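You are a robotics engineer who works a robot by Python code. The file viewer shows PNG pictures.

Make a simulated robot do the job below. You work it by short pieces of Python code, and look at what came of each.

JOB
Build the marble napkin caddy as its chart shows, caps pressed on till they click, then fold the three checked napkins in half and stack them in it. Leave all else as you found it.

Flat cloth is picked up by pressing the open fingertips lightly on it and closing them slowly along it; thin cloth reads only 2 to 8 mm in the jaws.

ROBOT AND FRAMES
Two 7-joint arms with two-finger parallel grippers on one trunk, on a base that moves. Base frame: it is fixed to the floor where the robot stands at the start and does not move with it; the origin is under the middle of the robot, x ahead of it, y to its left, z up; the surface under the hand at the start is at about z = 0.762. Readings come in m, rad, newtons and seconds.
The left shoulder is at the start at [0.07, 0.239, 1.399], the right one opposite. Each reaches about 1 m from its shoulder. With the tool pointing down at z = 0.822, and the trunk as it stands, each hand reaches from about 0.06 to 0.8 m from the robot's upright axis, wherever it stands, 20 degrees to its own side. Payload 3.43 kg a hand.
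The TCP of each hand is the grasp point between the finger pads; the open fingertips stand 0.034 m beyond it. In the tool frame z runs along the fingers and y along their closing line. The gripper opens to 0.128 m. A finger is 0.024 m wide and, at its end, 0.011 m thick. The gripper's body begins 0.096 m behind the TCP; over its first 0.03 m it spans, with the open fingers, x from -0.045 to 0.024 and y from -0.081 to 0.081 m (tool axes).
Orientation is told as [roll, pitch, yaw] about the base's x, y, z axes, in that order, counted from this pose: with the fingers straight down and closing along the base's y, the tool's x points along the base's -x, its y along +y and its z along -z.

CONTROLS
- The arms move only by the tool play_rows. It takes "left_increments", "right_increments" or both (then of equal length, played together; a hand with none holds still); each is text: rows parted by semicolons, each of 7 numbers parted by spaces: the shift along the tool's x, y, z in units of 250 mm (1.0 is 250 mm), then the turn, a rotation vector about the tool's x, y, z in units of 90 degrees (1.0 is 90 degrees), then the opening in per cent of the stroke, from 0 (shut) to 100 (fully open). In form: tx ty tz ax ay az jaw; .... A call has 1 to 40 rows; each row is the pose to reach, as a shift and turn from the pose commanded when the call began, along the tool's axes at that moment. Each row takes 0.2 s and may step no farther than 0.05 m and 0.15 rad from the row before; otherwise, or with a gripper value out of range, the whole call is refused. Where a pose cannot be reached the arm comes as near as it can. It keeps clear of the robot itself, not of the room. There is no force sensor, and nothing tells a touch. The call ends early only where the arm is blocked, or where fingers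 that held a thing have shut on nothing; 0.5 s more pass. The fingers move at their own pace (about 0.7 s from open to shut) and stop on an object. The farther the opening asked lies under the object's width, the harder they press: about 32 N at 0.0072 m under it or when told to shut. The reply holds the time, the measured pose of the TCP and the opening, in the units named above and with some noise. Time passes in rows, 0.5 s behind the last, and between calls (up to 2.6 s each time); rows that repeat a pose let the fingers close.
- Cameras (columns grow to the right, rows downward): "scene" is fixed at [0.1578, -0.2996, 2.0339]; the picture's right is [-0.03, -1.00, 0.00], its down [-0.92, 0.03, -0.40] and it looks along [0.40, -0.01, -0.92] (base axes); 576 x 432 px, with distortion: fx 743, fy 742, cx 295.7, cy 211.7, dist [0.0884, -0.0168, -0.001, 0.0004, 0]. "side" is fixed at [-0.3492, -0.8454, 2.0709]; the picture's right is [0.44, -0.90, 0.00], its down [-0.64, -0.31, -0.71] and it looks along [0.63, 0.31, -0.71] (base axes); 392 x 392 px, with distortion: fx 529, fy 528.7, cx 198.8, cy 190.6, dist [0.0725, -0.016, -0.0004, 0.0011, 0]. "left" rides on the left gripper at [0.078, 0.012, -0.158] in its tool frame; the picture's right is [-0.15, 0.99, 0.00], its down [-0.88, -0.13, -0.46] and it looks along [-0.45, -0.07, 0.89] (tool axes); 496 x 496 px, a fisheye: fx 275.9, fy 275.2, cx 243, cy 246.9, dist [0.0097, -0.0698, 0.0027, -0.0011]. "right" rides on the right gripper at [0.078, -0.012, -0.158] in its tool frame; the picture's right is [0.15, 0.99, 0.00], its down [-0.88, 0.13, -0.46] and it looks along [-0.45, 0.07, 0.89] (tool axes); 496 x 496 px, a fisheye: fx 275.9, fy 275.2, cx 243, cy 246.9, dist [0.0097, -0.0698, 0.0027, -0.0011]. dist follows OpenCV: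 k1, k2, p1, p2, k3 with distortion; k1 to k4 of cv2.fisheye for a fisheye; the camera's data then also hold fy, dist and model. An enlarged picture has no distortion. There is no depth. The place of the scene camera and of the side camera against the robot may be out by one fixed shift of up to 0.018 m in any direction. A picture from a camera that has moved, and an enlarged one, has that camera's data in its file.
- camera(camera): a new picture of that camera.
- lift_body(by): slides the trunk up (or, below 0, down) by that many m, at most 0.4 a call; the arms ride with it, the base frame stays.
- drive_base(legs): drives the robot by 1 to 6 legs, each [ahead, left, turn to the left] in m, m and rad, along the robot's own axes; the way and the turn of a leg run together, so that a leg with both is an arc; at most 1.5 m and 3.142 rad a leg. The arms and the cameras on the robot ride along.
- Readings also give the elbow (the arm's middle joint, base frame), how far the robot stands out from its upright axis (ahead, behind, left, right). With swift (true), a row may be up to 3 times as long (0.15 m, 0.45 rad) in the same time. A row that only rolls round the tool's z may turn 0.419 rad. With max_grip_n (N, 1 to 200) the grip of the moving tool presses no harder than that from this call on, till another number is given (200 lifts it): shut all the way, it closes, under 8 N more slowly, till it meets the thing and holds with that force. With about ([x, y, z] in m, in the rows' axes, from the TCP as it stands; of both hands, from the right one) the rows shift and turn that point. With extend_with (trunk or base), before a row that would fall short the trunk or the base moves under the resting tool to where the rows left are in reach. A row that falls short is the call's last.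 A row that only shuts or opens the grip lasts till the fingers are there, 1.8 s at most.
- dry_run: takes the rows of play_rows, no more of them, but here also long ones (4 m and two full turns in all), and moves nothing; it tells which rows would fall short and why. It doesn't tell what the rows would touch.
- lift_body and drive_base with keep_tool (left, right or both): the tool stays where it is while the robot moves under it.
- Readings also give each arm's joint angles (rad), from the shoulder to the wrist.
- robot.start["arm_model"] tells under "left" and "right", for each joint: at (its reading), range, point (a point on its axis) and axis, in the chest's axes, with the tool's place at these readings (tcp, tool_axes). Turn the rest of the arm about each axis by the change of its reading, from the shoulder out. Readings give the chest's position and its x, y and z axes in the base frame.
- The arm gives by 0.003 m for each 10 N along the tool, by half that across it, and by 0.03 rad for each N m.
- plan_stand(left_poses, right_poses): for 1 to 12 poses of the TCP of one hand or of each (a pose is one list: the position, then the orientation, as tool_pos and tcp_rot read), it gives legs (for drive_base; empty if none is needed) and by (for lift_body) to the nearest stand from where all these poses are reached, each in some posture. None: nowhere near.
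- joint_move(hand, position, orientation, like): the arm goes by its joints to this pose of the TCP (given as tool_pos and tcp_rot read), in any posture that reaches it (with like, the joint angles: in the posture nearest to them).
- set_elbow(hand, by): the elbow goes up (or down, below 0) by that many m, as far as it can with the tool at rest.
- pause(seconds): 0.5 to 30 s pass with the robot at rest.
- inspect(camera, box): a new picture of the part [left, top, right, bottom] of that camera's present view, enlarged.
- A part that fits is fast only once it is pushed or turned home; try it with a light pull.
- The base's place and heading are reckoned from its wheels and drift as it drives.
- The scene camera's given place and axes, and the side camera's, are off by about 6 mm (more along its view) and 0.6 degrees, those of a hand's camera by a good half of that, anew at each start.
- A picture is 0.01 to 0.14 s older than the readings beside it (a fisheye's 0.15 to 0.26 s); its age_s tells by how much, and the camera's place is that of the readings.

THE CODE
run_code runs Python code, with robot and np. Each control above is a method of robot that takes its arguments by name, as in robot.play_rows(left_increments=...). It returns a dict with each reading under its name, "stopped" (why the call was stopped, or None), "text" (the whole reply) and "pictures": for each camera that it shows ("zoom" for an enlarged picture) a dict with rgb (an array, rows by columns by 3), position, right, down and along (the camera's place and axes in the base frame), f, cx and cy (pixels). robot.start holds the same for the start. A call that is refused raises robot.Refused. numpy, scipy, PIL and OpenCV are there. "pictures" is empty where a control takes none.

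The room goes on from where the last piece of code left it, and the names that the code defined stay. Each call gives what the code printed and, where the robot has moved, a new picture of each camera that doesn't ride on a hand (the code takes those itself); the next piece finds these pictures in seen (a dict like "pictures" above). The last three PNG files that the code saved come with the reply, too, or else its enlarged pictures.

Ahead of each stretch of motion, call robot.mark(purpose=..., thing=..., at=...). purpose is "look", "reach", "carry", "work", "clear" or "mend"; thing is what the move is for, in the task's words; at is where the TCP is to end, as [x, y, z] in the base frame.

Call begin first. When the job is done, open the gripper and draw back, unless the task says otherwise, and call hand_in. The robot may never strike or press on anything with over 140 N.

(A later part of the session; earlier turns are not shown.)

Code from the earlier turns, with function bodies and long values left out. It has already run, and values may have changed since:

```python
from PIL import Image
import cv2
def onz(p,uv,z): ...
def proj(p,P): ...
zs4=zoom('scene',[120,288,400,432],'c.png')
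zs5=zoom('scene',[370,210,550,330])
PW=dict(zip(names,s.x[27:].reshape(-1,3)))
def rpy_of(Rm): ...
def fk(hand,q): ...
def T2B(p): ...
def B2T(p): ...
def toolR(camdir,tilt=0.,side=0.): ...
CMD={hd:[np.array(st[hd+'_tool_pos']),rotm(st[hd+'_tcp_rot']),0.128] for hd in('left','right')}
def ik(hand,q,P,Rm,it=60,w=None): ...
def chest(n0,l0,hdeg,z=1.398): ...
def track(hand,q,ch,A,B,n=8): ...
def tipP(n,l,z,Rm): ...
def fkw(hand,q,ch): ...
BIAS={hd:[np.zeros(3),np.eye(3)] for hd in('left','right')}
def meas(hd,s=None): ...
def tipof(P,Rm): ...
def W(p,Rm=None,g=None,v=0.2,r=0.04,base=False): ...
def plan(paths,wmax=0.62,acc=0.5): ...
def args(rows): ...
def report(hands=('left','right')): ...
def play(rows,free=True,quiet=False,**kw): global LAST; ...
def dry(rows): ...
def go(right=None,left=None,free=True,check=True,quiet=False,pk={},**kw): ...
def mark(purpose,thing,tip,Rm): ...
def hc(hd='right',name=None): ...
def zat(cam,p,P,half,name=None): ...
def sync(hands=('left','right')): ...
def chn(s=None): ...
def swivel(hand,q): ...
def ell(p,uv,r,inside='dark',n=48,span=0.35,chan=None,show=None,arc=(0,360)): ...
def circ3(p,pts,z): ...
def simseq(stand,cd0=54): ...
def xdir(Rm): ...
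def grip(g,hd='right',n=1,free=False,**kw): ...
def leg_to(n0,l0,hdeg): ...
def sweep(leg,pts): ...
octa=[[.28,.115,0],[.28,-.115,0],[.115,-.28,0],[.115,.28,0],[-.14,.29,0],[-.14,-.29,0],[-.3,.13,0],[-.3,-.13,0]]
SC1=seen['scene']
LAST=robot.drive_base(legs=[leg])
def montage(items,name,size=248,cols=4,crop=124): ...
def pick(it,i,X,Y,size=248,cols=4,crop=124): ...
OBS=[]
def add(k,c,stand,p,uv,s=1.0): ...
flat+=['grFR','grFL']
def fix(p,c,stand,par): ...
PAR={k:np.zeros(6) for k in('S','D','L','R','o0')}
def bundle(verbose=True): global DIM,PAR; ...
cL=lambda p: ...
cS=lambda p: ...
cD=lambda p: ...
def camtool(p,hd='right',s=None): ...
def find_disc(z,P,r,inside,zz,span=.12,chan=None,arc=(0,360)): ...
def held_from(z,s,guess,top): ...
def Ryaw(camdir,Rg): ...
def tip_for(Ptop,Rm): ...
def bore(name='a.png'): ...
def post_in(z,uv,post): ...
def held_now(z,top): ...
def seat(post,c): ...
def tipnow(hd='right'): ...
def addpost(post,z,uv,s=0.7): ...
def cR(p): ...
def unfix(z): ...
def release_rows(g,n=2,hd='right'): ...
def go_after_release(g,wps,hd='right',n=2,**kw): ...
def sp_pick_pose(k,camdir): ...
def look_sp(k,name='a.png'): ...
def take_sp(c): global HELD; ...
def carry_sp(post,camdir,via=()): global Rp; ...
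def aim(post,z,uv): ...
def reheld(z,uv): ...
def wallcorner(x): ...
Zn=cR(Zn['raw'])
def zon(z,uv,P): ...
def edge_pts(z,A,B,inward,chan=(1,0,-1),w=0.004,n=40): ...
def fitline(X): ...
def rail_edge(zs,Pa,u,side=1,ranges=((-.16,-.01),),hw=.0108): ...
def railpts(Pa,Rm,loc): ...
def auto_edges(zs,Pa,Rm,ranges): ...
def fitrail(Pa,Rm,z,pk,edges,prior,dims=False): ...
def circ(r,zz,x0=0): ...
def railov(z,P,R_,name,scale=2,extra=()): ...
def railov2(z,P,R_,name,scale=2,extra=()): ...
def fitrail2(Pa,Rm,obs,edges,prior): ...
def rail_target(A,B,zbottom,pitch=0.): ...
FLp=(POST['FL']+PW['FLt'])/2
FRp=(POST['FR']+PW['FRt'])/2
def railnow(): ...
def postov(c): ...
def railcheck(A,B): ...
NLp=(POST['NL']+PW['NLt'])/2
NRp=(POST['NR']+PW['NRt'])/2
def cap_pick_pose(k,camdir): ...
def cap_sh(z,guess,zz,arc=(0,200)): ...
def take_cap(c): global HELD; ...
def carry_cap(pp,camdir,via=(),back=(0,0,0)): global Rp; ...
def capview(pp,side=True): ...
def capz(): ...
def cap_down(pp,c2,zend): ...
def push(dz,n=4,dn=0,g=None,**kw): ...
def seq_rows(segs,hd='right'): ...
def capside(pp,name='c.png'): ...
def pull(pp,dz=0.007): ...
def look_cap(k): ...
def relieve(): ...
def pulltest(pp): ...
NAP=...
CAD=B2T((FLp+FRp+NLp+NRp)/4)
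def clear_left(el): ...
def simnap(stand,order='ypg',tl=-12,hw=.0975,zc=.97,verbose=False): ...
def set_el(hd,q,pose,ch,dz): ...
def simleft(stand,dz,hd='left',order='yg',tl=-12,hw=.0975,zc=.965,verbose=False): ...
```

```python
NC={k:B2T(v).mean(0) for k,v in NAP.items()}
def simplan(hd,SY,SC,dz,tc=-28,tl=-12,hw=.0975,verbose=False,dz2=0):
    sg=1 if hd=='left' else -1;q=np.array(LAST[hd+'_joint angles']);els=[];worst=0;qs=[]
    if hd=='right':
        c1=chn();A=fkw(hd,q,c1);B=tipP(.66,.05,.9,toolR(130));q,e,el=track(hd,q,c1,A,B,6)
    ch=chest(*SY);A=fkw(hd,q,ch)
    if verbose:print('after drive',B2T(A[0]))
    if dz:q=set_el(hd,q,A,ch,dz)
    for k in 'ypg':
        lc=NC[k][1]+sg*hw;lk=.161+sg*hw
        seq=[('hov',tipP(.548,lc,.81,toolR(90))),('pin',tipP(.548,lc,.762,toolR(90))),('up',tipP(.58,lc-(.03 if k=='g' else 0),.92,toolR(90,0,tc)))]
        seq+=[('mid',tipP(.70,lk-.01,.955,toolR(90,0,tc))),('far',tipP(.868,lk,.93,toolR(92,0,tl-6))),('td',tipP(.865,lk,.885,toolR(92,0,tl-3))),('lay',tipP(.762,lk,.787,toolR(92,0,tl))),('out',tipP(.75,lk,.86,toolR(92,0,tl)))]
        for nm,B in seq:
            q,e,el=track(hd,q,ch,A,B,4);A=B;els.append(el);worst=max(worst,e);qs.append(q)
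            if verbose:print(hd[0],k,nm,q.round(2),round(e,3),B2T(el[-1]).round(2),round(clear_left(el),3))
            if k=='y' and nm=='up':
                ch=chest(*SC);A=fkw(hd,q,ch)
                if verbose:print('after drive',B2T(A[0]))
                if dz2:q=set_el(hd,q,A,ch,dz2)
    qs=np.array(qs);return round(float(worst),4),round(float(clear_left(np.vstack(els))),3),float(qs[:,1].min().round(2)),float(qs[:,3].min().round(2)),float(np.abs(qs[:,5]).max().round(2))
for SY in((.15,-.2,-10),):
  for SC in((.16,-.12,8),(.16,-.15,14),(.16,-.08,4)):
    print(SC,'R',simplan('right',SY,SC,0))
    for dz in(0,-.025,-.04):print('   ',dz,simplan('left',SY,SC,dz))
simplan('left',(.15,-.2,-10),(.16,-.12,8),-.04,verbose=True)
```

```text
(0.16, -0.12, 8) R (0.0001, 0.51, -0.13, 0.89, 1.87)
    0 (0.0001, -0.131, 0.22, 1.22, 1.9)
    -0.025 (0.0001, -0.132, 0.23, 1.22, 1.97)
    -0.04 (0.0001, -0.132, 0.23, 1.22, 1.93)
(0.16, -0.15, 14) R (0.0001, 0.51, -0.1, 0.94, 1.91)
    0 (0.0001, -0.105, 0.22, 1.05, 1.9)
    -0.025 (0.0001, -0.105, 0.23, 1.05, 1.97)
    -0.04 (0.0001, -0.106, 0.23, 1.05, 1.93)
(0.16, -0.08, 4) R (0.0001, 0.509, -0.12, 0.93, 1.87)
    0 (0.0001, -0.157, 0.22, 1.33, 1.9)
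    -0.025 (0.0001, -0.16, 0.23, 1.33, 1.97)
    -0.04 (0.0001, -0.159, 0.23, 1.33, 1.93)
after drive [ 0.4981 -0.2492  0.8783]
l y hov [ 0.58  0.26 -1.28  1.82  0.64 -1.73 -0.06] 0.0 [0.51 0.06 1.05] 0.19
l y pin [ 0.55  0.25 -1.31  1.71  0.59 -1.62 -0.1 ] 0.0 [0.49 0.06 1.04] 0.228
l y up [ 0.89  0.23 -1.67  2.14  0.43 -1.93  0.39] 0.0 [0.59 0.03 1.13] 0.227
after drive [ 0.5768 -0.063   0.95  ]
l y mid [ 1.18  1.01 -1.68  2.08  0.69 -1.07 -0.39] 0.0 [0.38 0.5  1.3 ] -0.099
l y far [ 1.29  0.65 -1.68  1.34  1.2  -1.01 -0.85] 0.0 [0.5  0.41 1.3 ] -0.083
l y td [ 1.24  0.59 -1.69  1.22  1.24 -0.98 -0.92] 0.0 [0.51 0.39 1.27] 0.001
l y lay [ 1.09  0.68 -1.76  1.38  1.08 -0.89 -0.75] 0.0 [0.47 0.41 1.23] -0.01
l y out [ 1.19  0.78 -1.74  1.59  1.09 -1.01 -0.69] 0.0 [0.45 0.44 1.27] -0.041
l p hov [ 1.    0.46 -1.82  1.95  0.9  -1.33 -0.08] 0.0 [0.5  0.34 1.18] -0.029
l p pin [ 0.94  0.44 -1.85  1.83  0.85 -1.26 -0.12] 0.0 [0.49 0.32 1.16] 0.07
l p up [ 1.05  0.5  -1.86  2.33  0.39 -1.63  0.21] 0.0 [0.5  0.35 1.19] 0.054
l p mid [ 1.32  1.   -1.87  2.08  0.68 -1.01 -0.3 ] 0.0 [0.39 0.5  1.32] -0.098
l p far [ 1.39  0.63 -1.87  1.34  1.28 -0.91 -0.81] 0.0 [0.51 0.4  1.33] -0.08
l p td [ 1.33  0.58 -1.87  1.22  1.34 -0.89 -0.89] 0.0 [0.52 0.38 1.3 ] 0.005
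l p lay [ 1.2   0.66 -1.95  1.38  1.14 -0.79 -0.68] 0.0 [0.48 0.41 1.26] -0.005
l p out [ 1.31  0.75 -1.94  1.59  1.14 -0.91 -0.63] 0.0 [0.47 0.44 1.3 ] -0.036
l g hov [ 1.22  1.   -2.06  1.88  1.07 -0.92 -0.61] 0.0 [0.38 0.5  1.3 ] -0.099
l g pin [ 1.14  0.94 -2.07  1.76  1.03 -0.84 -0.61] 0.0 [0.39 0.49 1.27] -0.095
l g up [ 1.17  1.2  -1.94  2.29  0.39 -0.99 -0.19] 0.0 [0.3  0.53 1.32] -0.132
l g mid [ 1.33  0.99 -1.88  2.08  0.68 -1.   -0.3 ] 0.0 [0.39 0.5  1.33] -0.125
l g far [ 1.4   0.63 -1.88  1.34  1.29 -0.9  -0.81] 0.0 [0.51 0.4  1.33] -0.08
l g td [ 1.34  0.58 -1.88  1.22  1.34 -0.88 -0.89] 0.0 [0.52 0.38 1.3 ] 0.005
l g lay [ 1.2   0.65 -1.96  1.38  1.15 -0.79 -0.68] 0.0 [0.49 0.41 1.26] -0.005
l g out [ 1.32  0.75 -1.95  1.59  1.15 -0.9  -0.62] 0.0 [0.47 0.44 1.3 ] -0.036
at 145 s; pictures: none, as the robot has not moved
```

```python
def cyc(k,sg,tc,tl,hw=.0975,zu=.92):
    lc=NC[k][1]+sg*hw;lk=.161+sg*hw
    return [('hov',tipP(.548,lc,.81,toolR(90))),('pin',tipP(.548,lc,.762,toolR(90))),('up',tipP(.60,lc-(.04 if k=='g' else 0),zu,toolR(90,0,tc))),
     ('mid',tipP(.70,lk,.95,toolR(90,0,tc))),('far',tipP(.868,lk,.93,toolR(92,0,tl))),('td',tipP(.865,lk,.885,toolR(92,0,tl))),('lay',tipP(.762,lk,.787,toolR(92,0,tl))),('out',tipP(.75,lk,.85,toolR(92,0,tl)))]
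def run(hd,ops,verbose=False):
    q=np.array(LAST[hd+'_joint angles']);ch=chn();A=fkw(hd,q,ch);els=[];worst=0;qs=[]
    for op in ops:
        if op[0]=='drive':ch=chest(*op[1]);A=fkw(hd,q,ch);el=(ch[0]+ch[1]@fk(hd,q)[2][3])[None];e=0
        elif op[0]=='el':q=set_el(hd,q,A,ch,op[1]);el=(ch[0]+ch[1]@fk(hd,q)[2][3])[None];e=0
        else:q,e,el=track(hd,q,ch,A,op[1],4);A=op[1]
        els.append(el);worst=max(worst,e);qs.append(q)
        if verbose:print(hd[0],op[0],q.round(2),round(e,3),'tip',B2T(tipof(*A)).round(2),'el',B2T(el[-1]).round(2),round(clear_left(el),3),round(swivel(hd,q)))
    qs=np.array(qs);return round(float(worst),4),round(float(clear_left(np.vstack(els))),3),float(qs[:,1].min().round(2)),float(qs[:,3].min().round(2)),float(np.abs(qs[:,5]).max().round(2))
SC=(.16,-.13,10)
for tc in(0,-8,-15):
    c=cyc('p',1,tc,-12);ops=[('drive',SC)]+c[:7]+[('el',-.2)]+c[7:]+cyc('g',1,tc,-12)
    print(tc,run('left',ops,tc==-8))
```

```text
0 (0.0001, -0.049, 0.07, 1.1, 1.95)
l drive [ 0.41  0.3  -1.4   2.15  0.08 -1.87  1.42] 0 tip [ 0.52 -0.05  0.85] el [0.34 0.24 1.02] 0.057 39
l hov [ 0.95  0.46 -1.75  1.93  0.88 -1.38 -0.16] 0.0 tip [0.55 0.02 0.81] el [0.47 0.33 1.16] 0.06 82
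l pin [ 0.9   0.44 -1.78  1.82  0.83 -1.3  -0.2 ] 0.0 tip [0.55 0.02 0.76] el [0.46 0.32 1.14] 0.071 83
l up [ 1.11  0.48 -1.66  2.1   0.93 -1.51 -0.09] 0.0 tip [0.6  0.02 0.92] el [0.5  0.35 1.22] 0.057 82
l mid [ 1.24  0.87 -1.61  1.8   1.19 -1.25 -0.75] 0.0 tip [0.7  0.26 0.95] el [0.41 0.47 1.3 ] -0.066 94
l far [ 1.26  0.55 -1.57  1.17  1.27 -1.14 -1.03] 0.0 tip [0.87 0.26 0.93] el [0.51 0.38 1.28] -0.048 90
l td [ 1.2   0.52 -1.58  1.1   1.25 -1.08 -1.05] 0.0 tip [0.87 0.26 0.88] el [0.51 0.36 1.26] 0.031 91
l lay [ 1.04  0.65 -1.65  1.34  1.06 -0.94 -0.84] 0.0 tip [0.76 0.26 0.79] el [0.45 0.4  1.21] 0.001 96
l el [ 0.41  0.04  0.06  1.34  0.06 -1.55 -1.78] 0 tip [0.76 0.26 0.79] el [0.38 0.17 1.02] 0.115 1
l out [ 0.41  0.05  0.07  1.53  0.06 -1.74 -1.77] 0.0 tip [0.75 0.26 0.85] el [0.38 0.18 1.02] 0.113 1
l hov [ 0.09  0.17  0.17  1.84  0.16 -1.96 -1.87] 0.0 tip [0.55 0.31 0.81] el [0.24 0.21 0.98] 0.069 11
l pin [ 0.07  0.16  0.16  1.73  0.15 -1.82 -1.88] 0.0 tip [0.55 0.31 0.76] el [0.23 0.2  0.98] 0.071 11
l up [ 0.23  0.5  -0.21  2.05  0.58 -1.98 -1.3 ] 0.0 tip [0.6  0.27 0.92] el [0.27 0.33 1.04] 0.022 34
l mid [ 0.49  0.43 -0.31  1.8   0.57 -1.98 -1.32] 0.0 tip [0.7  0.26 0.95] el [0.37 0.32 1.07] 0.042 32
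l far [ 0.79  0.26 -0.41  1.17  0.46 -1.64 -1.45] 0.0 tip [0.87 0.26 0.93] el [0.48 0.27 1.13] 0.077 28
l td [ 0.76  0.25 -0.42  1.1   0.45 -1.55 -1.47] 0.0 tip [0.87 0.26 0.88] el [0.47 0.26 1.12] 0.128 28
l lay [ 0.46  0.33 -0.4   1.34  0.43 -1.46 -1.42] 0.0 tip [0.76 0.26 0.79] el [0.37 0.28 1.05] 0.058 32
l out [ 0.47  0.37 -0.38  1.53  0.46 -1.64 -1.37] 0.0 tip [0.75 0.26 0.85] el [0.36 0.3  1.05] 0.056 32
-8 (0.0001, -0.066, 0.04, 1.1, 1.98)
-15 (0.0001, -0.078, 0.08, 1.1, 1.97)
at 145 s; pictures: none, as the robot has not moved
```

```python
def cyc(k,sg,tc,tl,hw=.0975):
    lc=NC[k][1]+sg*hw;lk=.161+sg*hw
    ups={'y':[tipP(.57,lc+.02,.895,toolR(90,0,tc)),tipP(.64,-.05+sg*hw,.91,toolR(90,0,tc))],'p':[tipP(.59,lc+.03,.895,toolR(90,0,tc))],'g':[tipP(.60,lc-.035,.92,toolR(90,0,tc))]}[k]
    return [('hov'+k,tipP(.548,lc,.80,toolR(90))),('pin',tipP(.548,lc,.762,toolR(90)))]+[('up',u) for u in ups]+[('mid',tipP(.665,lk,.95,toolR(90,0,tc))),('far',tipP(.868,lk,.93,toolR(92,0,tl))),('td',tipP(.865,lk,.885,toolR(92,0,tl))),('lay',tipP(.762,lk,.787,toolR(92,0,tl))),('out',tipP(.75,lk,.86,toolR(92,0,tl)))]
for SC in((.16,-.13,10),(.16,-.17,14),(.16,-.15,6)):
  for order in('pgy','gpy','ypg'):
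    for tc in(-12,-22):
        cs=[cyc(k,1,tc,-12) for k in order];ops=[('drive',SC)]+cs[0][:1]+[('el',-.3)]+cs[0][1:]+cs[1]+cs[2]
        print(SC,order,tc,run('left',ops))
SC=(.16,-.15,10);cs=[cyc(k,1,-20,-12) for k in 'pgy'];ops=[('drive',SC)]+cs[0][:1]+[('el',-.15)]+cs[0][1:]+cs[1]+cs[2];run('left',ops,True)
```

```text
(0.16, -0.13, 10) pgy -12 (0.0001, -0.039, -0.29, 1.1, 1.98)
(0.16, -0.13, 10) pgy -22 (0.0001, 0.014, -0.32, 1.1, 1.96)
(0.16, -0.13, 10) gpy -12 (0.0001, -0.091, -0.3, 1.1, 1.98)
(0.16, -0.13, 10) gpy -22 (0.0001, -0.091, -0.38, 1.1, 1.97)
(0.16, -0.13, 10) ypg -12 (0.0198, 0.057, -0.37, 1.1, 1.98)
(0.16, -0.13, 10) ypg -22 (0.0001, -0.006, -0.34, 1.1, 1.9)
(0.16, -0.17, 14) pgy -12 (0.0029, 0.04, -0.35, 0.95, 1.98)
(0.16, -0.17, 14) pgy -22 (0.0001, 0.043, -0.31, 0.95, 1.96)
(0.16, -0.17, 14) gpy -12 (0.0029, -0.055, -0.35, 0.95, 1.99)
(0.16, -0.17, 14) gpy -22 (0.0001, -0.055, -0.37, 0.95, 1.95)
(0.16, -0.17, 14) ypg -12 (0.0191, 0.079, -0.36, 0.95, 1.99)
(0.16, -0.17, 14) ypg -22 (0.0001, 0.024, -0.3, 0.95, 1.88)
(0.16, -0.15, 6) pgy -12 (0.0001, -0.045, -0.21, 1.16, 1.97)
(0.16, -0.15, 6) pgy -22 (0.0001, 0.026, -0.35, 1.16, 1.97)
(0.16, -0.15, 6) gpy -12 (0.0001, -0.079, -0.23, 1.16, 1.98)
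(0.16, -0.15, 6) gpy -22 (0.0001, -0.079, -0.35, 1.16, 1.98)
(0.16, -0.15, 6) ypg -12 (0.0201, 0.083, -0.38, 1.16, 1.98)
(0.16, -0.15, 6) ypg -22 (0.0001, -0.025, -0.25, 1.16, 1.92)
l drive [ 0.41  0.3  -1.4   2.15  0.08 -1.87  1.42] 0 tip [ 0.52 -0.07  0.85] el [0.34 0.22 1.02] 0.072 39
l hovp [ 0.95  0.5  -1.76  1.92  0.88 -1.34 -0.19] 0.0 tip [0.55 0.02 0.8 ] el [0.46 0.33 1.17] 0.067 85
l el [ 0.33  0.36 -0.91  1.92  0.5  -1.81 -0.74] 0 tip [0.55 0.02 0.8 ] el [0.31 0.25 1.02] 0.052 38
l pin [ 0.3   0.36 -0.93  1.83  0.46 -1.71 -0.77] 0.0 tip [0.55 0.02 0.76] el [0.3  0.25 1.01] 0.051 38
l up [ 0.34  0.48 -0.89  2.23  0.33 -1.78 -0.7 ] 0.0 tip [0.59 0.05 0.9 ] el [0.3  0.3  1.04] 0.04 42
l mid [ 0.44  0.82 -0.6   2.04  0.76 -1.54 -1.  ] 0.0 tip [0.66 0.26 0.95] el [0.28 0.42 1.13] -0.019 60
l far [ 0.9   0.43 -0.74  1.15  0.75 -1.51 -1.31] 0.0 tip [0.87 0.26 0.93] el [0.48 0.31 1.17] 0.004 49
l td [ 0.86  0.41 -0.75  1.08  0.73 -1.42 -1.34] 0.0 tip [0.87 0.26 0.88] el [0.47 0.3  1.15] 0.095 49
l lay [ 0.59  0.52 -0.75  1.32  0.69 -1.31 -1.24] 0.0 tip [0.76 0.26 0.79] el [0.38 0.33 1.09] 0.072 54
l out [ 0.61  0.6  -0.72  1.53  0.73 -1.48 -1.16] 0.0 tip [0.75 0.26 0.86] el [0.37 0.36 1.11] 0.045 54
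l hovg [ 0.29  0.86 -0.69  1.79  0.85 -1.47 -1.14] 0.0 tip [0.55 0.31 0.8 ] el [0.24 0.42 1.12] -0.022 71
l pin [ 0.27  0.82 -0.71  1.7   0.81 -1.41 -1.17] 0.0 tip [0.55 0.31 0.76] el [0.24 0.41 1.11] -0.019 71
l up [ 0.26  0.94 -0.57  2.14  0.73 -1.42 -0.95] 0.0 tip [0.6  0.27 0.92] el [0.22 0.45 1.15] -0.043 69
l mid [ 0.45  0.83 -0.61  2.04  0.76 -1.54 -0.99] 0.0 tip [0.66 0.26 0.95] el [0.29 0.42 1.14] -0.037 61
l far [ 0.9   0.43 -0.74  1.15  0.76 -1.51 -1.31] 0.0 tip [0.87 0.26 0.93] el [0.48 0.31 1.17] 0.003 49
l td [ 0.86  0.41 -0.76  1.08  0.74 -1.42 -1.33] 0.0 tip [0.87 0.26 0.88] el [0.47 0.3  1.16] 0.094 49
l lay [ 0.59  0.53 -0.76  1.32  0.69 -1.31 -1.23] 0.0 tip [0.76 0.26 0.79] el [0.38 0.33 1.1 ] 0.071 54
l out [ 0.61  0.6  -0.73  1.53  0.74 -1.48 -1.16] 0.0 tip [0.75 0.26 0.86] el [0.37 0.36 1.11] 0.044 55
l hovy [ 0.41 -0.2  -1.18  1.46  0.32 -1.8  -0.5 ] 0.0 tip [ 0.55 -0.27  0.8 ] el [0.38 0.01 1.02] 0.076 21
l pin [ 0.4  -0.2  -1.2   1.36  0.3  -1.69 -0.52] 0.0 tip [ 0.55 -0.27  0.76] el [0.37 0.01 1.02] 0.263 21
l up [ 0.45 -0.13 -1.3   1.83  0.09 -1.93 -0.4 ] 0.0 tip [ 0.57 -0.25  0.9 ] el [0.39 0.05 1.02] 0.234 26
l up [ 0.5   0.48 -0.96  2.13  0.44 -1.74 -0.65] 0.0 tip [0.64 0.05 0.91] el [0.35 0.31 1.06] 0.065 48
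l mid [ 0.51  0.88 -0.72  2.04  0.79 -1.48 -0.93] 0.0 tip [0.66 0.26 0.95] el [0.29 0.44 1.16] -0.035 66
l far [ 0.93  0.45 -0.83  1.15  0.82 -1.47 -1.27] 0.0 tip [0.87 0.26 0.93] el [0.48 0.32 1.18] -0.011 54
l td [ 0.89  0.43 -0.84  1.08  0.8  -1.39 -1.3 ] 0.0 tip [0.87 0.26 0.88] el [0.48 0.31 1.16] 0.085 54
l lay [ 0.63  0.56 -0.85  1.32  0.74 -1.28 -1.19] 0.0 tip [0.76 0.26 0.79] el [0.38 0.34 1.11] 0.06 59
l out [ 0.66  0.64 -0.82  1.53  0.78 -1.43 -1.11] 0.0 tip [0.75 0.26 0.86] el [0.38 0.37 1.13] 0.032 60
at 145 s; pictures: none, as the robot has not moved
```

```python
SC=(.155,-.165,14);tc=-22
cs=[cyc(k,1,tc,-12) for k in 'pgy'];ops=[('drive',SC)]+cs[0][:1]+[('el',-.3)]+cs[0][1:]+cs[1]+cs[2];print(run('left',ops,True))
cs=[cyc(k,-1,tc,-12) for k in 'pgy'];ops=[('ret',tipP(.62,.12,.90,toolR(110))),('drive',SC)]+cs[0]+cs[1]+cs[2];print(run('right',ops,True))
leg=leg_to(*SC);print(leg)
c1=chn();oc=np.array(octa)@c1[1].T+[*LAST['robot x, y, heading'][:2],0];sw=sweep(leg,oc);print(sw.max(1).round(3),sw.min(1).round(3));print(sw[-1].round(3))
sw=sweep(leg,[LAST['left_elbow'],tipof(*meas('left')),T2B([.62,.12,.9])]);print(sw.reshape(6,-1).round(3))
```

```text
l drive [ 0.41  0.3  -1.4   2.15  0.08 -1.87  1.42] 0 tip [ 0.51 -0.06  0.85] el [0.31 0.22 1.02] 0.075 39
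l hovp [ 0.98  0.46 -1.77  1.87  0.91 -1.33 -0.26] 0.0 tip [0.55 0.02 0.8 ] el [0.44 0.32 1.17] 0.07 85
l el [ 0.08 -0.03 -0.42  1.87  0.   -1.95 -1.39] 0 tip [0.55 0.02 0.8 ] el [0.23 0.07 0.97] 0.195 0
l pin [ 0.06 -0.02 -0.42  1.78  0.   -1.84 -1.39] 0.0 tip [0.55 0.02 0.76] el [0.22 0.08 0.97] 0.193 0
l up [ 0.03  0.04 -0.4   2.19 -0.01 -1.83 -1.41] 0.0 tip [0.59 0.05 0.9 ] el [0.2  0.1  0.97] 0.167 4
l mid [ 0.3   0.27 -0.04  1.98  0.37 -1.86 -1.62] 0.0 tip [0.66 0.26 0.95] el [0.28 0.23 1.01] 0.064 17
l far [ 0.85  0.11 -0.21  1.    0.25 -1.62 -1.66] 0.0 tip [0.87 0.26 0.93] el [0.48 0.21 1.14] 0.078 14
l td [ 0.82  0.1  -0.21  0.92  0.25 -1.51 -1.68] 0.0 tip [0.87 0.26 0.88] el [0.48 0.2  1.13] 0.17 14
l lay [ 0.51  0.17 -0.19  1.21  0.26 -1.48 -1.67] 0.0 tip [0.76 0.26 0.79] el [0.37 0.21 1.04] 0.103 16
l out [ 0.5   0.2  -0.17  1.43  0.28 -1.69 -1.63] 0.0 tip [0.75 0.26 0.86] el [0.37 0.22 1.05] 0.096 16
l hovg [ 0.16  0.37 -0.07  1.72  0.39 -1.84 -1.69] 0.0 tip [0.55 0.31 0.8 ] el [0.22 0.26 1.01] 0.042 27
l pin [ 0.15  0.35 -0.09  1.62  0.37 -1.74 -1.71] 0.0 tip [0.55 0.31 0.76] el [0.22 0.25 1.  ] 0.043 27
l up [ 0.12  0.33  0.02  2.09  0.43 -1.8  -1.62] 0.0 tip [0.6  0.27 0.92] el [0.21 0.24 1.  ] 0.045 22
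l mid [ 0.3   0.29 -0.06  1.98  0.39 -1.86 -1.6 ] 0.0 tip [0.66 0.26 0.95] el [0.28 0.24 1.02] 0.05 19
l far [ 0.85  0.12 -0.23  1.    0.27 -1.61 -1.65] 0.0 tip [0.87 0.26 0.93] el [0.48 0.21 1.14] 0.075 15
l td [ 0.82  0.11 -0.23  0.92  0.27 -1.51 -1.66] 0.0 tip [0.87 0.26 0.88] el [0.48 0.21 1.13] 0.169 15
l lay [ 0.51  0.18 -0.21  1.21  0.28 -1.47 -1.65] 0.0 tip [0.76 0.26 0.79] el [0.37 0.21 1.05] 0.1 17
l out [ 0.51  0.21 -0.19  1.43  0.3  -1.68 -1.61] 0.0 tip [0.75 0.26 0.86] el [0.37 0.22 1.05] 0.093 18
l hovy [ 0.21 -0.33 -0.95  1.44 -0.01 -1.83 -0.83] 0.0 tip [ 0.55 -0.27  0.8 ] el [ 0.3  -0.05  1.02] 0.131 -1
l pin [ 0.21 -0.32 -0.95  1.34 -0.01 -1.72 -0.83] 0.0 tip [ 0.55 -0.27  0.76] el [ 0.3  -0.05  1.01] 0.321 -1
l up [ 0.19 -0.23 -1.11  1.83 -0.23 -1.86 -0.78] 0.0 tip [ 0.57 -0.25  0.9 ] el [ 0.28 -0.01  1.  ] 0.286 5
l up [ 0.29  0.24 -0.64  2.09  0.22 -1.81 -1.07] 0.0 tip [0.64 0.05 0.91] el [0.28 0.2  1.  ] 0.083 25
l mid [ 0.35  0.54 -0.32  1.98  0.59 -1.71 -1.31] 0.0 tip [0.66 0.26 0.95] el [0.26 0.33 1.06] 0.047 38
l far [ 0.89  0.23 -0.5   1.    0.52 -1.55 -1.51] 0.0 tip [0.87 0.26 0.93] el [0.48 0.25 1.16] 0.07 31
l td [ 0.86  0.22 -0.51  0.92  0.51 -1.45 -1.53] 0.0 tip [0.87 0.26 0.88] el [0.47 0.24 1.15] 0.155 32
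l lay [ 0.56  0.33 -0.49  1.21  0.49 -1.4  -1.47] 0.0 tip [0.76 0.26 0.79] el [0.37 0.26 1.07] 0.084 35
l out [ 0.57  0.38 -0.47  1.43  0.53 -1.59 -1.41] 0.0 tip [0.75 0.26 0.86] el [0.36 0.28 1.07] 0.082 36
(0.0001, 0.042, -0.33, 0.92, 1.95)
r ret [ 0.33  0.69 -0.6   2.11 -2.34  1.9  -0.08] 0.0 tip [0.62 0.12 0.9 ] el [ 0.68 -0.2   1.08] 0.487 -53
r drive [ 0.33  0.69 -0.6   2.11 -2.34  1.9  -0.08] 0 tip [ 0.65 -0.32  0.9 ] el [ 0.47 -0.6   1.08] 0.875 -53
r hovp [ 0.31  0.44 -0.97  2.01 -2.63  1.79 -0.25] 0.0 tip [ 0.55 -0.18  0.8 ] el [ 0.45 -0.5   1.02] 0.769 -42
r pin [ 0.28  0.43 -1.    1.92 -2.66  1.69 -0.28] 0.0 tip [ 0.55 -0.18  0.76] el [ 0.44 -0.5   1.02] 0.769 -42
r up [ 0.6   0.45 -1.34  2.23 -2.82  1.92  0.1 ] 0.0 tip [ 0.59 -0.15  0.9 ] el [ 0.54 -0.48  1.07] 0.753 -55
r mid [ 0.83 -0.02 -1.26  1.68 -2.72  1.9  -0.  ] 0.0 tip [0.66 0.06 0.95] el [ 0.58 -0.26  1.12] 0.558 -49
r far [ 1.07 -0.09 -1.1   0.86 -2.46  1.49 -0.53] 0.0 tip [0.87 0.06 0.93] el [ 0.63 -0.22  1.21] 0.552 -52
r td [ 1.03 -0.12 -1.11  0.76 -2.48  1.39 -0.56] 0.0 tip [0.87 0.06 0.88] el [ 0.62 -0.21  1.19] 0.538 -52
r lay [ 0.82 -0.08 -1.21  0.98 -2.61  1.37 -0.36] 0.0 tip [0.76 0.06 0.79] el [ 0.57 -0.24  1.12] 0.535 -50
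r out [ 0.85 -0.03 -1.18  1.22 -2.57  1.57 -0.29] 0.0 tip [0.75 0.06 0.86] el [ 0.59 -0.26  1.13] 0.542 -50
r hovg [ 0.64 -0.16 -1.25  1.3  -2.59  1.66 -0.08] 0.0 tip [0.55 0.11 0.8 ] el [ 0.5  -0.22  1.07] 0.505 -38
r pin [ 0.61 -0.17 -1.27  1.2  -2.61  1.56 -0.11] 0.0 tip [0.55 0.11 0.76] el [ 0.49 -0.22  1.06] 0.501 -38
r up [ 0.74 -0.07 -1.34  1.7  -2.79  1.93  0.08] 0.0 tip [0.6  0.08 0.92] el [ 0.55 -0.25  1.09] 0.515 -45
r mid [ 0.83 -0.02 -1.26  1.68 -2.72  1.91 -0.01] 0.0 tip [0.66 0.06 0.95] el [ 0.58 -0.26  1.12] 0.541 -48
r far [ 1.06 -0.09 -1.09  0.86 -2.47  1.49 -0.54] 0.0 tip [0.87 0.06 0.93] el [ 0.63 -0.22  1.21] 0.552 -52
r td [ 1.03 -0.12 -1.11  0.76 -2.49  1.39 -0.56] 0.0 tip [0.87 0.06 0.88] el [ 0.61 -0.21  1.19] 0.537 -52
r lay [ 0.81 -0.08 -1.2   0.98 -2.61  1.37 -0.36] 0.0 tip [0.76 0.06 0.79] el [ 0.57 -0.24  1.12] 0.535 -49
r out [ 0.85 -0.03 -1.18  1.22 -2.58  1.57 -0.3 ] 0.0 tip [0.75 0.06 0.86] el [ 0.59 -0.26  1.13] 0.542 -49
r hovy [ 0.2   1.19 -1.04  2.13 -2.38  1.17 -0.36] 0.0 tip [ 0.55 -0.47  0.8 ] el [ 0.42 -0.74  1.22] 0.679 -104
r pin [ 0.18  1.14 -1.06  2.03 -2.42  1.12 -0.38] 0.0 tip [ 0.55 -0.47  0.76] el [ 0.42 -0.73  1.2 ] 1.032 -104
r up [-0.34  1.09 -0.43  2.47 -2.83  1.37 -0.32] 0.0 tip [ 0.57 -0.45  0.9 ] el [ 0.33 -0.75  1.19] 1.046 -91
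r up [ 0.53  0.42 -1.11  2.17 -2.83  1.93 -0.13] 0.0 tip [ 0.64 -0.15  0.91] el [ 0.52 -0.47  1.06] 0.745 -48
r mid [ 0.75 -0.05 -1.16  1.68 -2.84  1.95 -0.12] 0.0 tip [0.66 0.06 0.95] el [ 0.56 -0.26  1.1 ] 0.545 -41
r far [ 1.02 -0.12 -0.97  0.86 -2.58  1.52 -0.59] 0.0 tip [0.87 0.06 0.93] el [ 0.62 -0.22  1.2 ] 0.541 -44
r td [ 0.99 -0.15 -0.99  0.76 -2.6   1.42 -0.6 ] 0.0 tip [0.87 0.06 0.88] el [ 0.61 -0.21  1.18] 0.528 -44
r lay [ 0.76 -0.1  -1.08  0.98 -2.72  1.4  -0.43] 0.0 tip [0.76 0.06 0.79] el [ 0.55 -0.24  1.1 ] 0.527 -41
r out [ 0.79 -0.06 -1.06  1.22 -2.69  1.61 -0.37] 0.0 tip [0.75 0.06 0.86] el [ 0.57 -0.25  1.11] 0.533 -41
(0.0001, 0.487, -0.17, 0.76, 1.95)
[-0.03135685224829319, -0.04761951098707042, -0.7682664625997165]
[[0.451 0.189 0.001]
 [0.443 0.166 0.001]
 [0.447 0.157 0.001]
 [0.458 0.156 0.001]
 [0.461 0.149 0.001]
 [0.454 0.134 0.001]] [[-0.168 -0.433 -0.001]
 [-0.154 -0.432 -0.001]
 [-0.155 -0.443 -0.001]
 [-0.165 -0.463 -0.001]
 [-0.169 -0.476 -0.001]
 [-0.167 -0.48  -0.001]]
[[ 0.4    0.013 -0.   ]
 [ 0.454 -0.21  -0.001]
 [ 0.333 -0.41  -0.001]
 [ 0.2    0.134  0.   ]
 [-0.05   0.083  0.001]
 [ 0.088 -0.48  -0.   ]
 [-0.167 -0.11   0.001]
 [-0.106 -0.363  0.   ]]
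[[-0.003  0.276  1.019  0.34   0.208  0.846  0.62   0.12   0.9  ]
 [ 0.062  0.285  1.019  0.391  0.165  0.846  0.654  0.035  0.9  ]
 [ 0.127  0.283  1.019  0.434  0.115  0.846  0.674 -0.054  0.9  ]
 [ 0.192  0.272  1.019  0.469  0.058  0.846  0.68  -0.145  0.9  ]
 [ 0.253  0.251  1.019  0.495 -0.003  0.846  0.672 -0.236  0.9  ]
 [ 0.311  0.22   1.019  0.511 -0.067  0.846  0.651 -0.325  0.9  ]]
at 145 s; pictures: none, as the robot has not moved
```

```python
t=tipnow();Rt=toolR(115);mark('clear','cap',[.62,.11,.90],Rt)
go_after_release(0.038,[W(t+[-.003,0,.04],BIAS['right'][1]@CMD['right'][1],None,v=.12,r=.02),W([.62,.11,.90],Rt,0.045)],n=1,max_grip_n=200)
SC=(.146,-.165,14);leg=leg_to(*SC)
mark('reach','purple checked napkin',[.546,-.18,.80],toolR(90))
LAST=robot.drive_base(legs=[leg]);print(LAST['text']);sync();report()
H6=hc('right','a.png');L6=hc('left','b.png')
```

```text
18 rows: every row is in reach
right tip [0.6195 0.1104 0.8993] w 0.0436 err mm [-0.4 -0.4  0.2] mrad [-1.4 -2.8 -1.3] q [ 0.4   0.8  -0.75  2.15 -2.27  1.78 -0.05] elb [ 0.716 -0.21   1.12 ]
t 148.9 chest [0.1118, -0.1512, 1.3986] stopped None
t: 151.4
left_tool_pos: [0.4401, -0.2294, 0.8777]
left_tcp_rot: [0.016, -0.384, -0.106]
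left_gripper_width: 0.128
left_joint angles: [0.414, 0.3, -1.396, 2.155, 0.08, -1.876, 1.422]
left_elbow: [0.361, 0.106, 1.018]
right_tool_pos: [0.4887, -0.524, 0.9334]
right_tcp_rot: [0.0, 0.0, -2.25]
right_gripper_width: 0.0436
right_joint angles: [0.405, 0.799, -0.75, 2.149, -2.267, 1.785, -0.056]
right_elbow: [0.244, -0.754, 1.119]
trunk travel left (down, up): [-0.879, 0.061]
robot x, y, heading: [0.0894, -0.2011, -0.106]
stands out: [0.5, 0.3, 0.41, 0.62]
chest position: [0.088, -0.2041, 1.3987]
chest axes: [[0.9946, -0.1036, -0.0028], [0.1036, 0.9946, 0.0007], [0.0027, -0.001, 1.0]]
left tip [ 0.5031 -0.0702  0.8462] w 0.128 err mm [0. 0. 0.] mrad [0. 0. 0.] q [ 0.41  0.3  -1.4   2.15  0.08 -1.88  1.42] elb [0.307 0.218 1.018]
right tip [ 0.6327 -0.3363  0.8994] w 0.0436 err mm [0. 0. 0.] mrad [0. 0. 0.] q [ 0.4   0.8  -0.75  2.15 -2.27  1.78 -0.06] elb [ 0.476 -0.633  1.119]
t 151.4 chest [0.088, -0.2041, 1.3987] stopped None
at 151 s; pictures: scene, side, a.png, b.png
```

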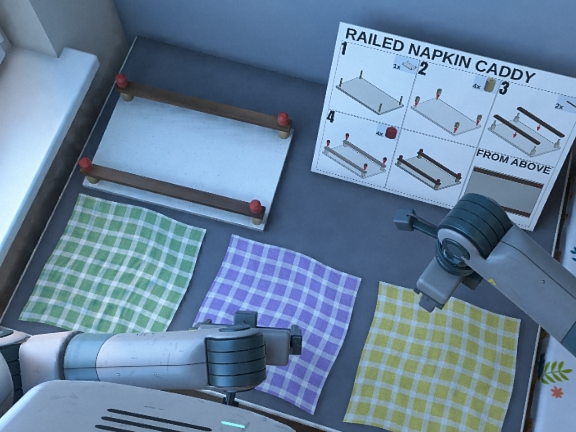

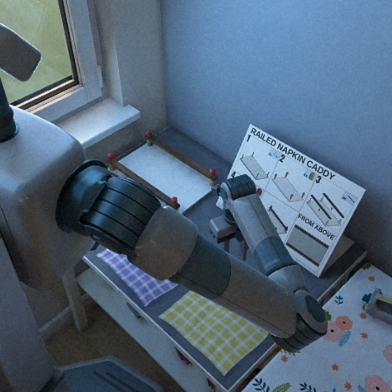

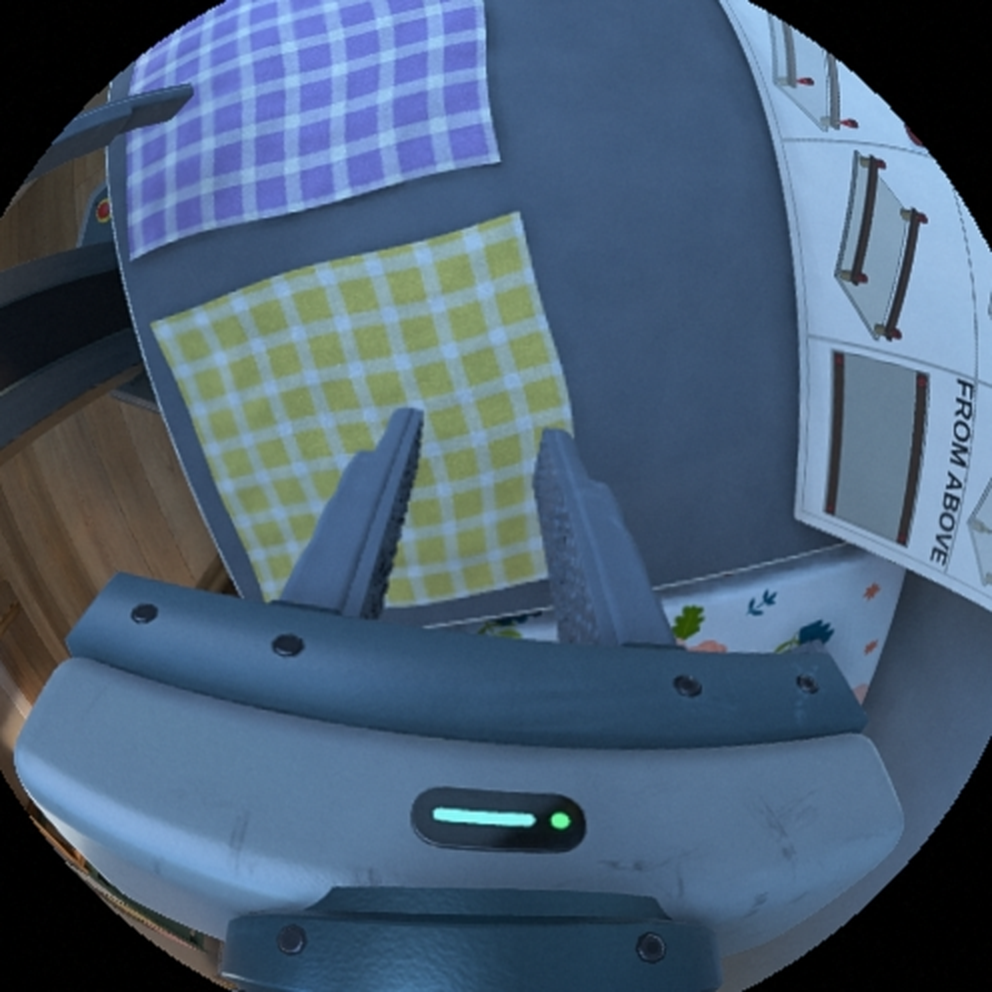

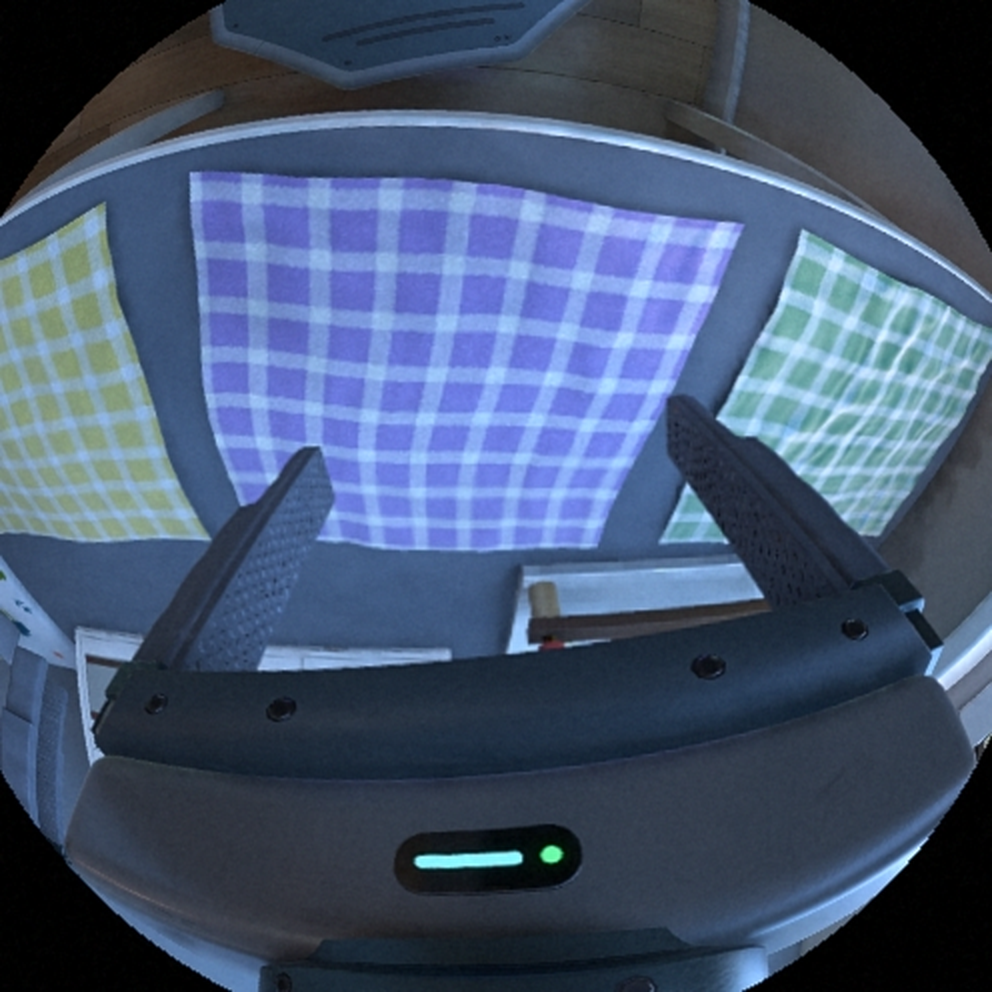

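```python
items=[];
for k,pp in(('NL',NLp),('NR',NRp),('FL',FLp),('FR',FRp)):
    z=cS(zat('scene',cS(seen['scene']),pp,48));items.append((k,z,proj(z,np.r_[pp[:2],.845])))
for k,pp in(('NL',NLp),('NR',NRp),('FL',FLp),('FR',FRp)):
    z=cD(zat('side',cD(seen['side']),pp,33));items.append((k,z,proj(z,np.r_[pp[:2],.845])))
montage(items,'a.png')
PW['purFL']=NAP['p'][3];PW['yeFL']=NAP['y'][3]
it=[]
for k in('purNR','purFR','yeNL','yeFL'):
    z=zat('right',cR(H6),PW[k],42);it.append((k,z,proj(cR(z),PW[k])))
for k in('purNR','purNL','purFL','grNR','grFR','yeNL'):
    z=zat('left',cL(L6),PW[k],42);it.append((k,z,proj(cL(z),PW[k])))
montage(it,'b.png')
```

```text
at 151 s; pictures: a.png, b.png
```

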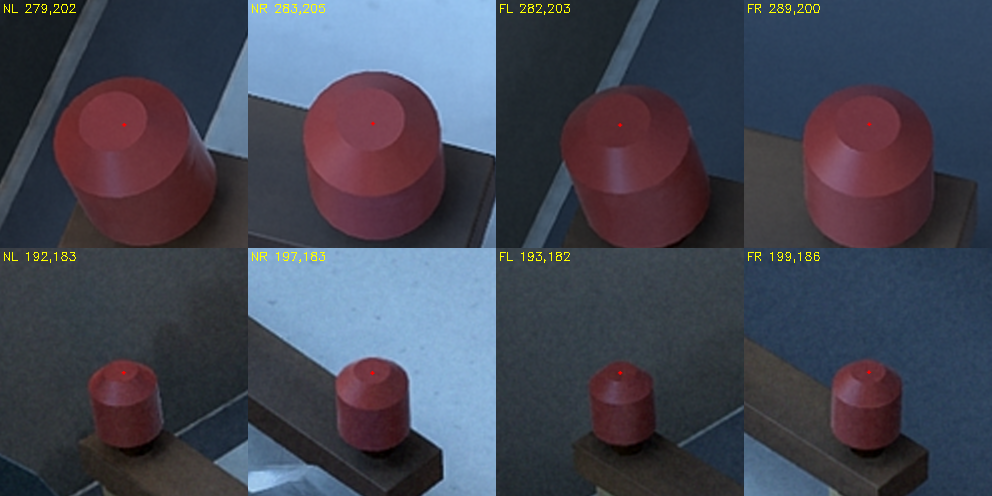

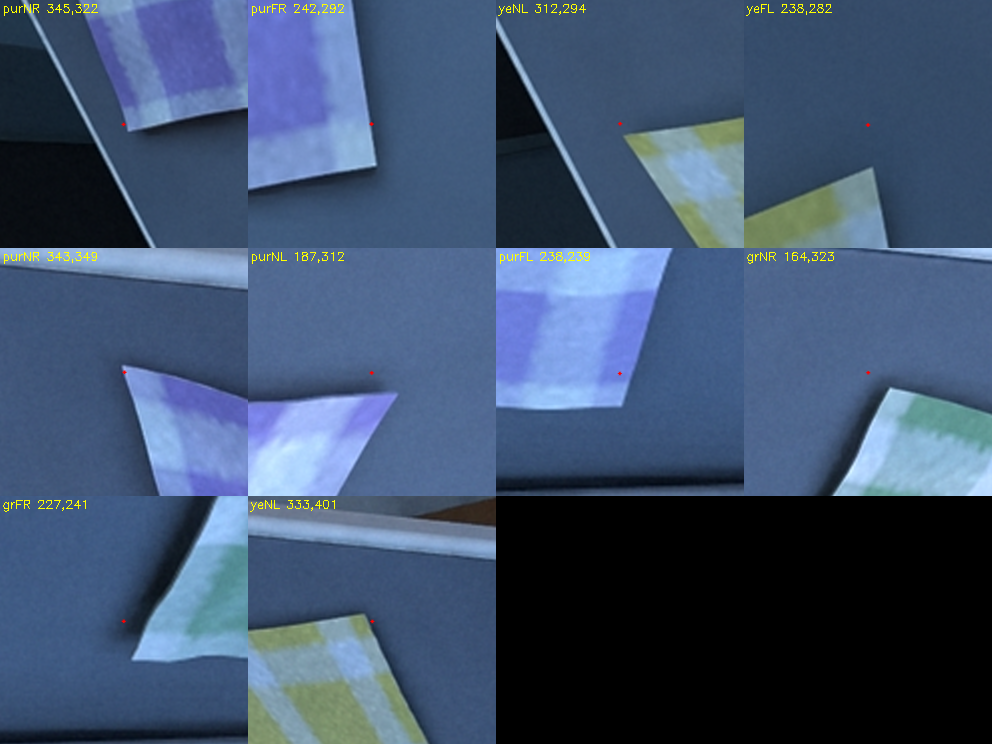

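```python
for i,k,X,Y in((0,'purNR',129,131),(1,'purFR',376,166),(2,'yeNL',624,136),(3,'yeFL',873,167)):add(k,'R',2,it[i][1],pick(it,i,X,Y),1.2)
for i,k,X,Y in((4,'purNR',122,365),(5,'purNL',398,393),(6,'purFL',622,406),(7,'grNR',890,387),(8,'grFR',132,659),(9,'yeNL',365,614)):add(k,'L',2,it[i][1],pick(it,i,X,Y),1.2)
add('purFL','S',0,zs4,(229.5,22));add('yeFL','S',0,zs5,(31,254));flat+=['purFL','yeFL']
OBS[:]=[o for o in OBS if not(o[0]=='NLt' and o[3] is Zn['raw'])]
CUR=2;PAR['o1']=np.zeros(6);bundle()
NAP={'g':[PW[k] for k in('grNL','grNR','grFR','grFL')],'p':[PW[k] for k in('purNL','purNR','purFR','purFL')],'y':[PW[k] for k in('yeNL','yeNR','yeFR','yeFL')]}
for k,v in NAP.items():
    v=B2T(v);print(k,v.round(3).tolist(),v.mean(0).round(3))
CAD=B2T(sum(PW[k+'t'] for k in('NL','NR','FL','FR'))/4);v=B2T(PW['NLt']+PW['FLt']-PW['NRt']-PW['FRt']);CA=np.degrees(np.arctan2(v[1],v[0]));print(CAD,CA)
def topview(p,n0,n1,l0,l1,z=0.764,res=0.0006):
    nn=np.arange(n1,n0,-res);ll=np.arange(l1,l0,-res);G=np.stack(np.meshgrid(nn,ll,indexing='ij'),-1).reshape(-1,2)
    P=T2B(np.c_[G,np.full(len(G),z)]);uv=proj(p,P).astype(np.float32).reshape(len(nn),len(ll),2)
    return cv2.remap(np.ascontiguousarray(p['rgb']),uv[...,0],uv[...,1],cv2.INTER_CUBIC)
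im=topview(cS(SC1),.39,.71,-.53,.37,res=.0008);Image.fromarray(im).save('a.png')
im=topview(cL(L6),.39,.71,-.24,.08,res=.0005);Image.fromarray(im).save('b.png')
```

```text
{'S': [-5.6, 7.6, 1.0, 0.9, 3.5, 0.2], 'D': [-4.0, 11.4, -7.0, 4.2, 0.6, -2.1], 'L': [-3.6, -0.9, 4.2, 0.7, -1.3, 1.0], 'R': [2.0, 0.1, -1.9, -0.1, 1.8, -2.2], 'o0': [1.8, 0.8, 0.0, -0.2, 0.2, -1.2], 'o1': [1.3, 0.3, -0.2, -0.4, -1.0, -10.1]}
{'plate': 0.7765, 'post': 0.8378, 'sp': 0.7927, 'cap': 0.7809, 'rail': 0.7746, 'table': 0.7656}
rms 0.8936297486945962 [('cap3', 'R', 0, 2.5), ('cap4', 'R', 0, 2.6), ('sp4', 'R', 0, 2.8), ('sp4', 'R', 0, 2.0), ('NLt', 'R', 1, 2.8)]
FLt [0.8892 0.3169 0.8378]
FRt [0.9005 0.0012 0.8376]
NLt [0.7057 0.3101 0.8379]
NRt [ 0.7167 -0.0054  0.8379]
cap1 [ 0.7866 -0.055   0.781 ]
cap2 [ 0.7091 -0.0904  0.7809]
cap3 [ 0.7092 -0.3655  0.7809]
cap4 [ 0.6962 -0.4361  0.7809]
r1a [0.9808 0.3042 0.7747]
r1b [ 0.9952 -0.0112  0.7746]
r2a [ 0.7905 -0.1133  0.7747]
r2b [ 0.7941 -0.4291  0.7746]
sill [0.8728 0.336  0.9269]
sp1 [ 0.7364 -0.2577  0.7927]
sp2 [ 0.8116 -0.4773  0.7927]
sp3 [ 0.7216 -0.4925  0.7927]
sp4 [ 0.4775 -0.2238  0.7928]
g [[0.421, 0.329, 0.766], [0.421, 0.081, 0.766], [0.673, 0.079, 0.767], [0.673, 0.329, 0.766]] [0.547 0.205 0.766]
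p [[0.427, 0.047, 0.766], [0.415, -0.202, 0.766], [0.666, -0.218, 0.766], [0.679, 0.031, 0.765]] [ 0.547 -0.085  0.766]
y [[0.419, -0.251, 0.766], [0.425, -0.5, 0.765], [0.676, -0.5, 0.766], [0.671, -0.25, 0.765]] [ 0.547 -0.375  0.766]
[0.803  0.1557 0.8378] 92.03504197792756
at 151 s; pictures: a.png, b.png
```

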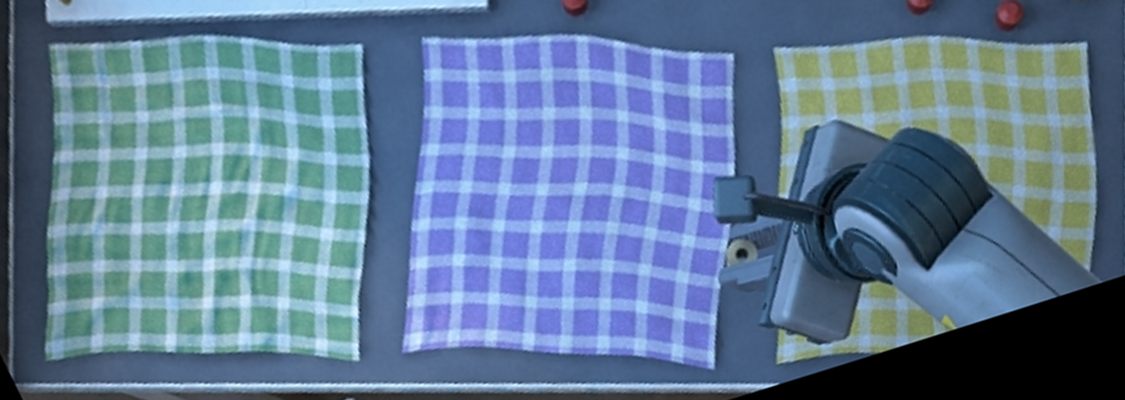

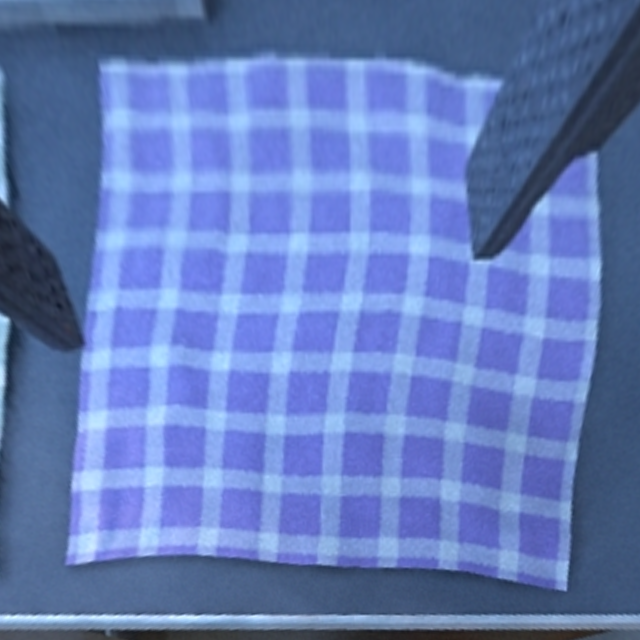

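```python
PIN={'p':(np.array([.5557,.0065]),np.array([.5455,-.1885]),87.)}
ch=chn();a,b,cd=PIN['p'];B=tipP(*a,.805,toolR(cd));q0=np.array(LAST['left_joint angles'])
q,e=ik('left',[0.1,0.05,-0.5,1.87,0.1,-1.93,-1.3],ch[1].T@(B[0]-ch[0]),ch[1].T@B[1]);print(q.round(3),e,swivel('left',q));qL=q
for s in np.linspace(0,1,7):
    qq=q0+(q-q0)*s;P,Rm=fkw('left',qq,ch);print(B2T(tipof(P,Rm)).round(3),B2T(ch[0]+fk('left',qq)[2][[3,5]]@ch[1].T).round(2).tolist())
```

```text
[ 0.141  0.032 -0.509  1.85   0.104 -1.956 -1.311] 9.662360810965934e-07 7.109691816010762
[ 0.501 -0.07   0.848] [[0.31, 0.22, 1.02], [0.4, -0.1, 1.1]]
[ 0.528 -0.067  0.852] [[0.3, 0.2, 1.01], [0.44, -0.1, 1.1]]
[ 0.549 -0.059  0.852] [[0.29, 0.18, 1.0], [0.47, -0.09, 1.11]]
[ 0.563 -0.045  0.848] [[0.28, 0.16, 0.99], [0.5, -0.07, 1.11]]
[ 0.569 -0.029  0.838] [[0.27, 0.14, 0.99], [0.52, -0.05, 1.1]]
[ 0.567 -0.011  0.824] [[0.26, 0.12, 0.98], [0.54, -0.02, 1.09]]
[0.556 0.007 0.805] [[0.25, 0.1, 0.98], [0.56, 0.01, 1.07]]
at 151 s; pictures: none, as the robot has not moved
```

```python
mark('reach','purple checked napkin',[*a,.763],toolR(cd))
LAST=robot.joint_move(hand='left',position=[float(x) for x in B[0]],orientation=[float(x) for x in rpy_of(B[1])],like=[float(x) for x in qL]);print(LAST['text']);sync(['left']);report()
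GO=0.046
def both(wl,wr,**kw):return go(left=wl,right=wr,**kw)
Rn=toolR(cd)
rows=plan({'left':[W([*a,.79],Rn,GO,v=.1),W([*a,.775],None,None,v=.06)],'right':[W([*b,.81],Rn,GO,r=.02),W([*b,.775],None,None,v=.08)]})
if dry(rows):play(rows)
H7=hc('right','a.png');L7=hc('left','b.png')
```

```text
t: 156.4
left_tool_pos: [0.5279, -0.1748, 0.8388]
left_tcp_rot: [0.0, 0.0, -1.95]
left_gripper_width: 0.128
left_joint angles: [0.138, 0.037, -0.511, 1.861, 0.106, -1.96, -1.302]
left_elbow: [0.265, 0.019, 0.978]
right_tool_pos: [0.4886, -0.5243, 0.9333]
right_tcp_rot: [0.0, 0.0, -2.25]
right_gripper_width: 0.0436
right_joint angles: [0.405, 0.799, -0.75, 2.149, -2.267, 1.787, -0.054]
right_elbow: [0.244, -0.754, 1.119]
trunk travel left (down, up): [-0.879, 0.061]
robot x, y, heading: [0.0895, -0.2011, -0.106]
stands out: [0.52, 0.3, 0.31, 0.62]
chest position: [0.0877, -0.2048, 1.3983]
chest axes: [[0.9947, -0.1032, -0.0026], [0.1032, 0.9947, 0.0011], [0.0025, -0.0014, 1.0]]
left tip [0.556  0.0066 0.8048] w 0.128 err mm [0. 0. 0.] mrad [0. 0. 0.] q [ 0.14  0.04 -0.51  1.86  0.11 -1.96 -1.3 ] elb [0.244 0.104 0.978]
right tip [ 0.6327 -0.3367  0.8993] w 0.0436 err mm [ 0.  -0.3 -0.1] mrad [0. 0. 0.] q [ 0.4   0.8  -0.75  2.15 -2.27  1.79 -0.05] elb [ 0.476 -0.633  1.119]
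t 156.4 chest [0.0877, -0.2048, 1.3983] stopped None
9 rows: every row is in reach
left tip [0.555  0.0064 0.7752] w 0.0459 err mm [-0.6  0.1  0.2] mrad [-4.8  3.3 -9.2] q [ 0.12  0.05 -0.52  1.79  0.11 -1.87 -1.31] elb [0.238 0.107 0.977]
right tip [ 0.5454 -0.1882  0.7745] w 0.0465 err mm [-0.1  0.2 -0.5] mrad [ 3.  -0.2  3.8] q [ 0.44  0.52 -1.19  1.96 -2.55  1.63 -0.08] elb [ 0.481 -0.522  1.053]
t 158.9 chest [0.0877, -0.204, 1.3988] stopped None
at 159 s; pictures: scene, side, a.png, b.png
```

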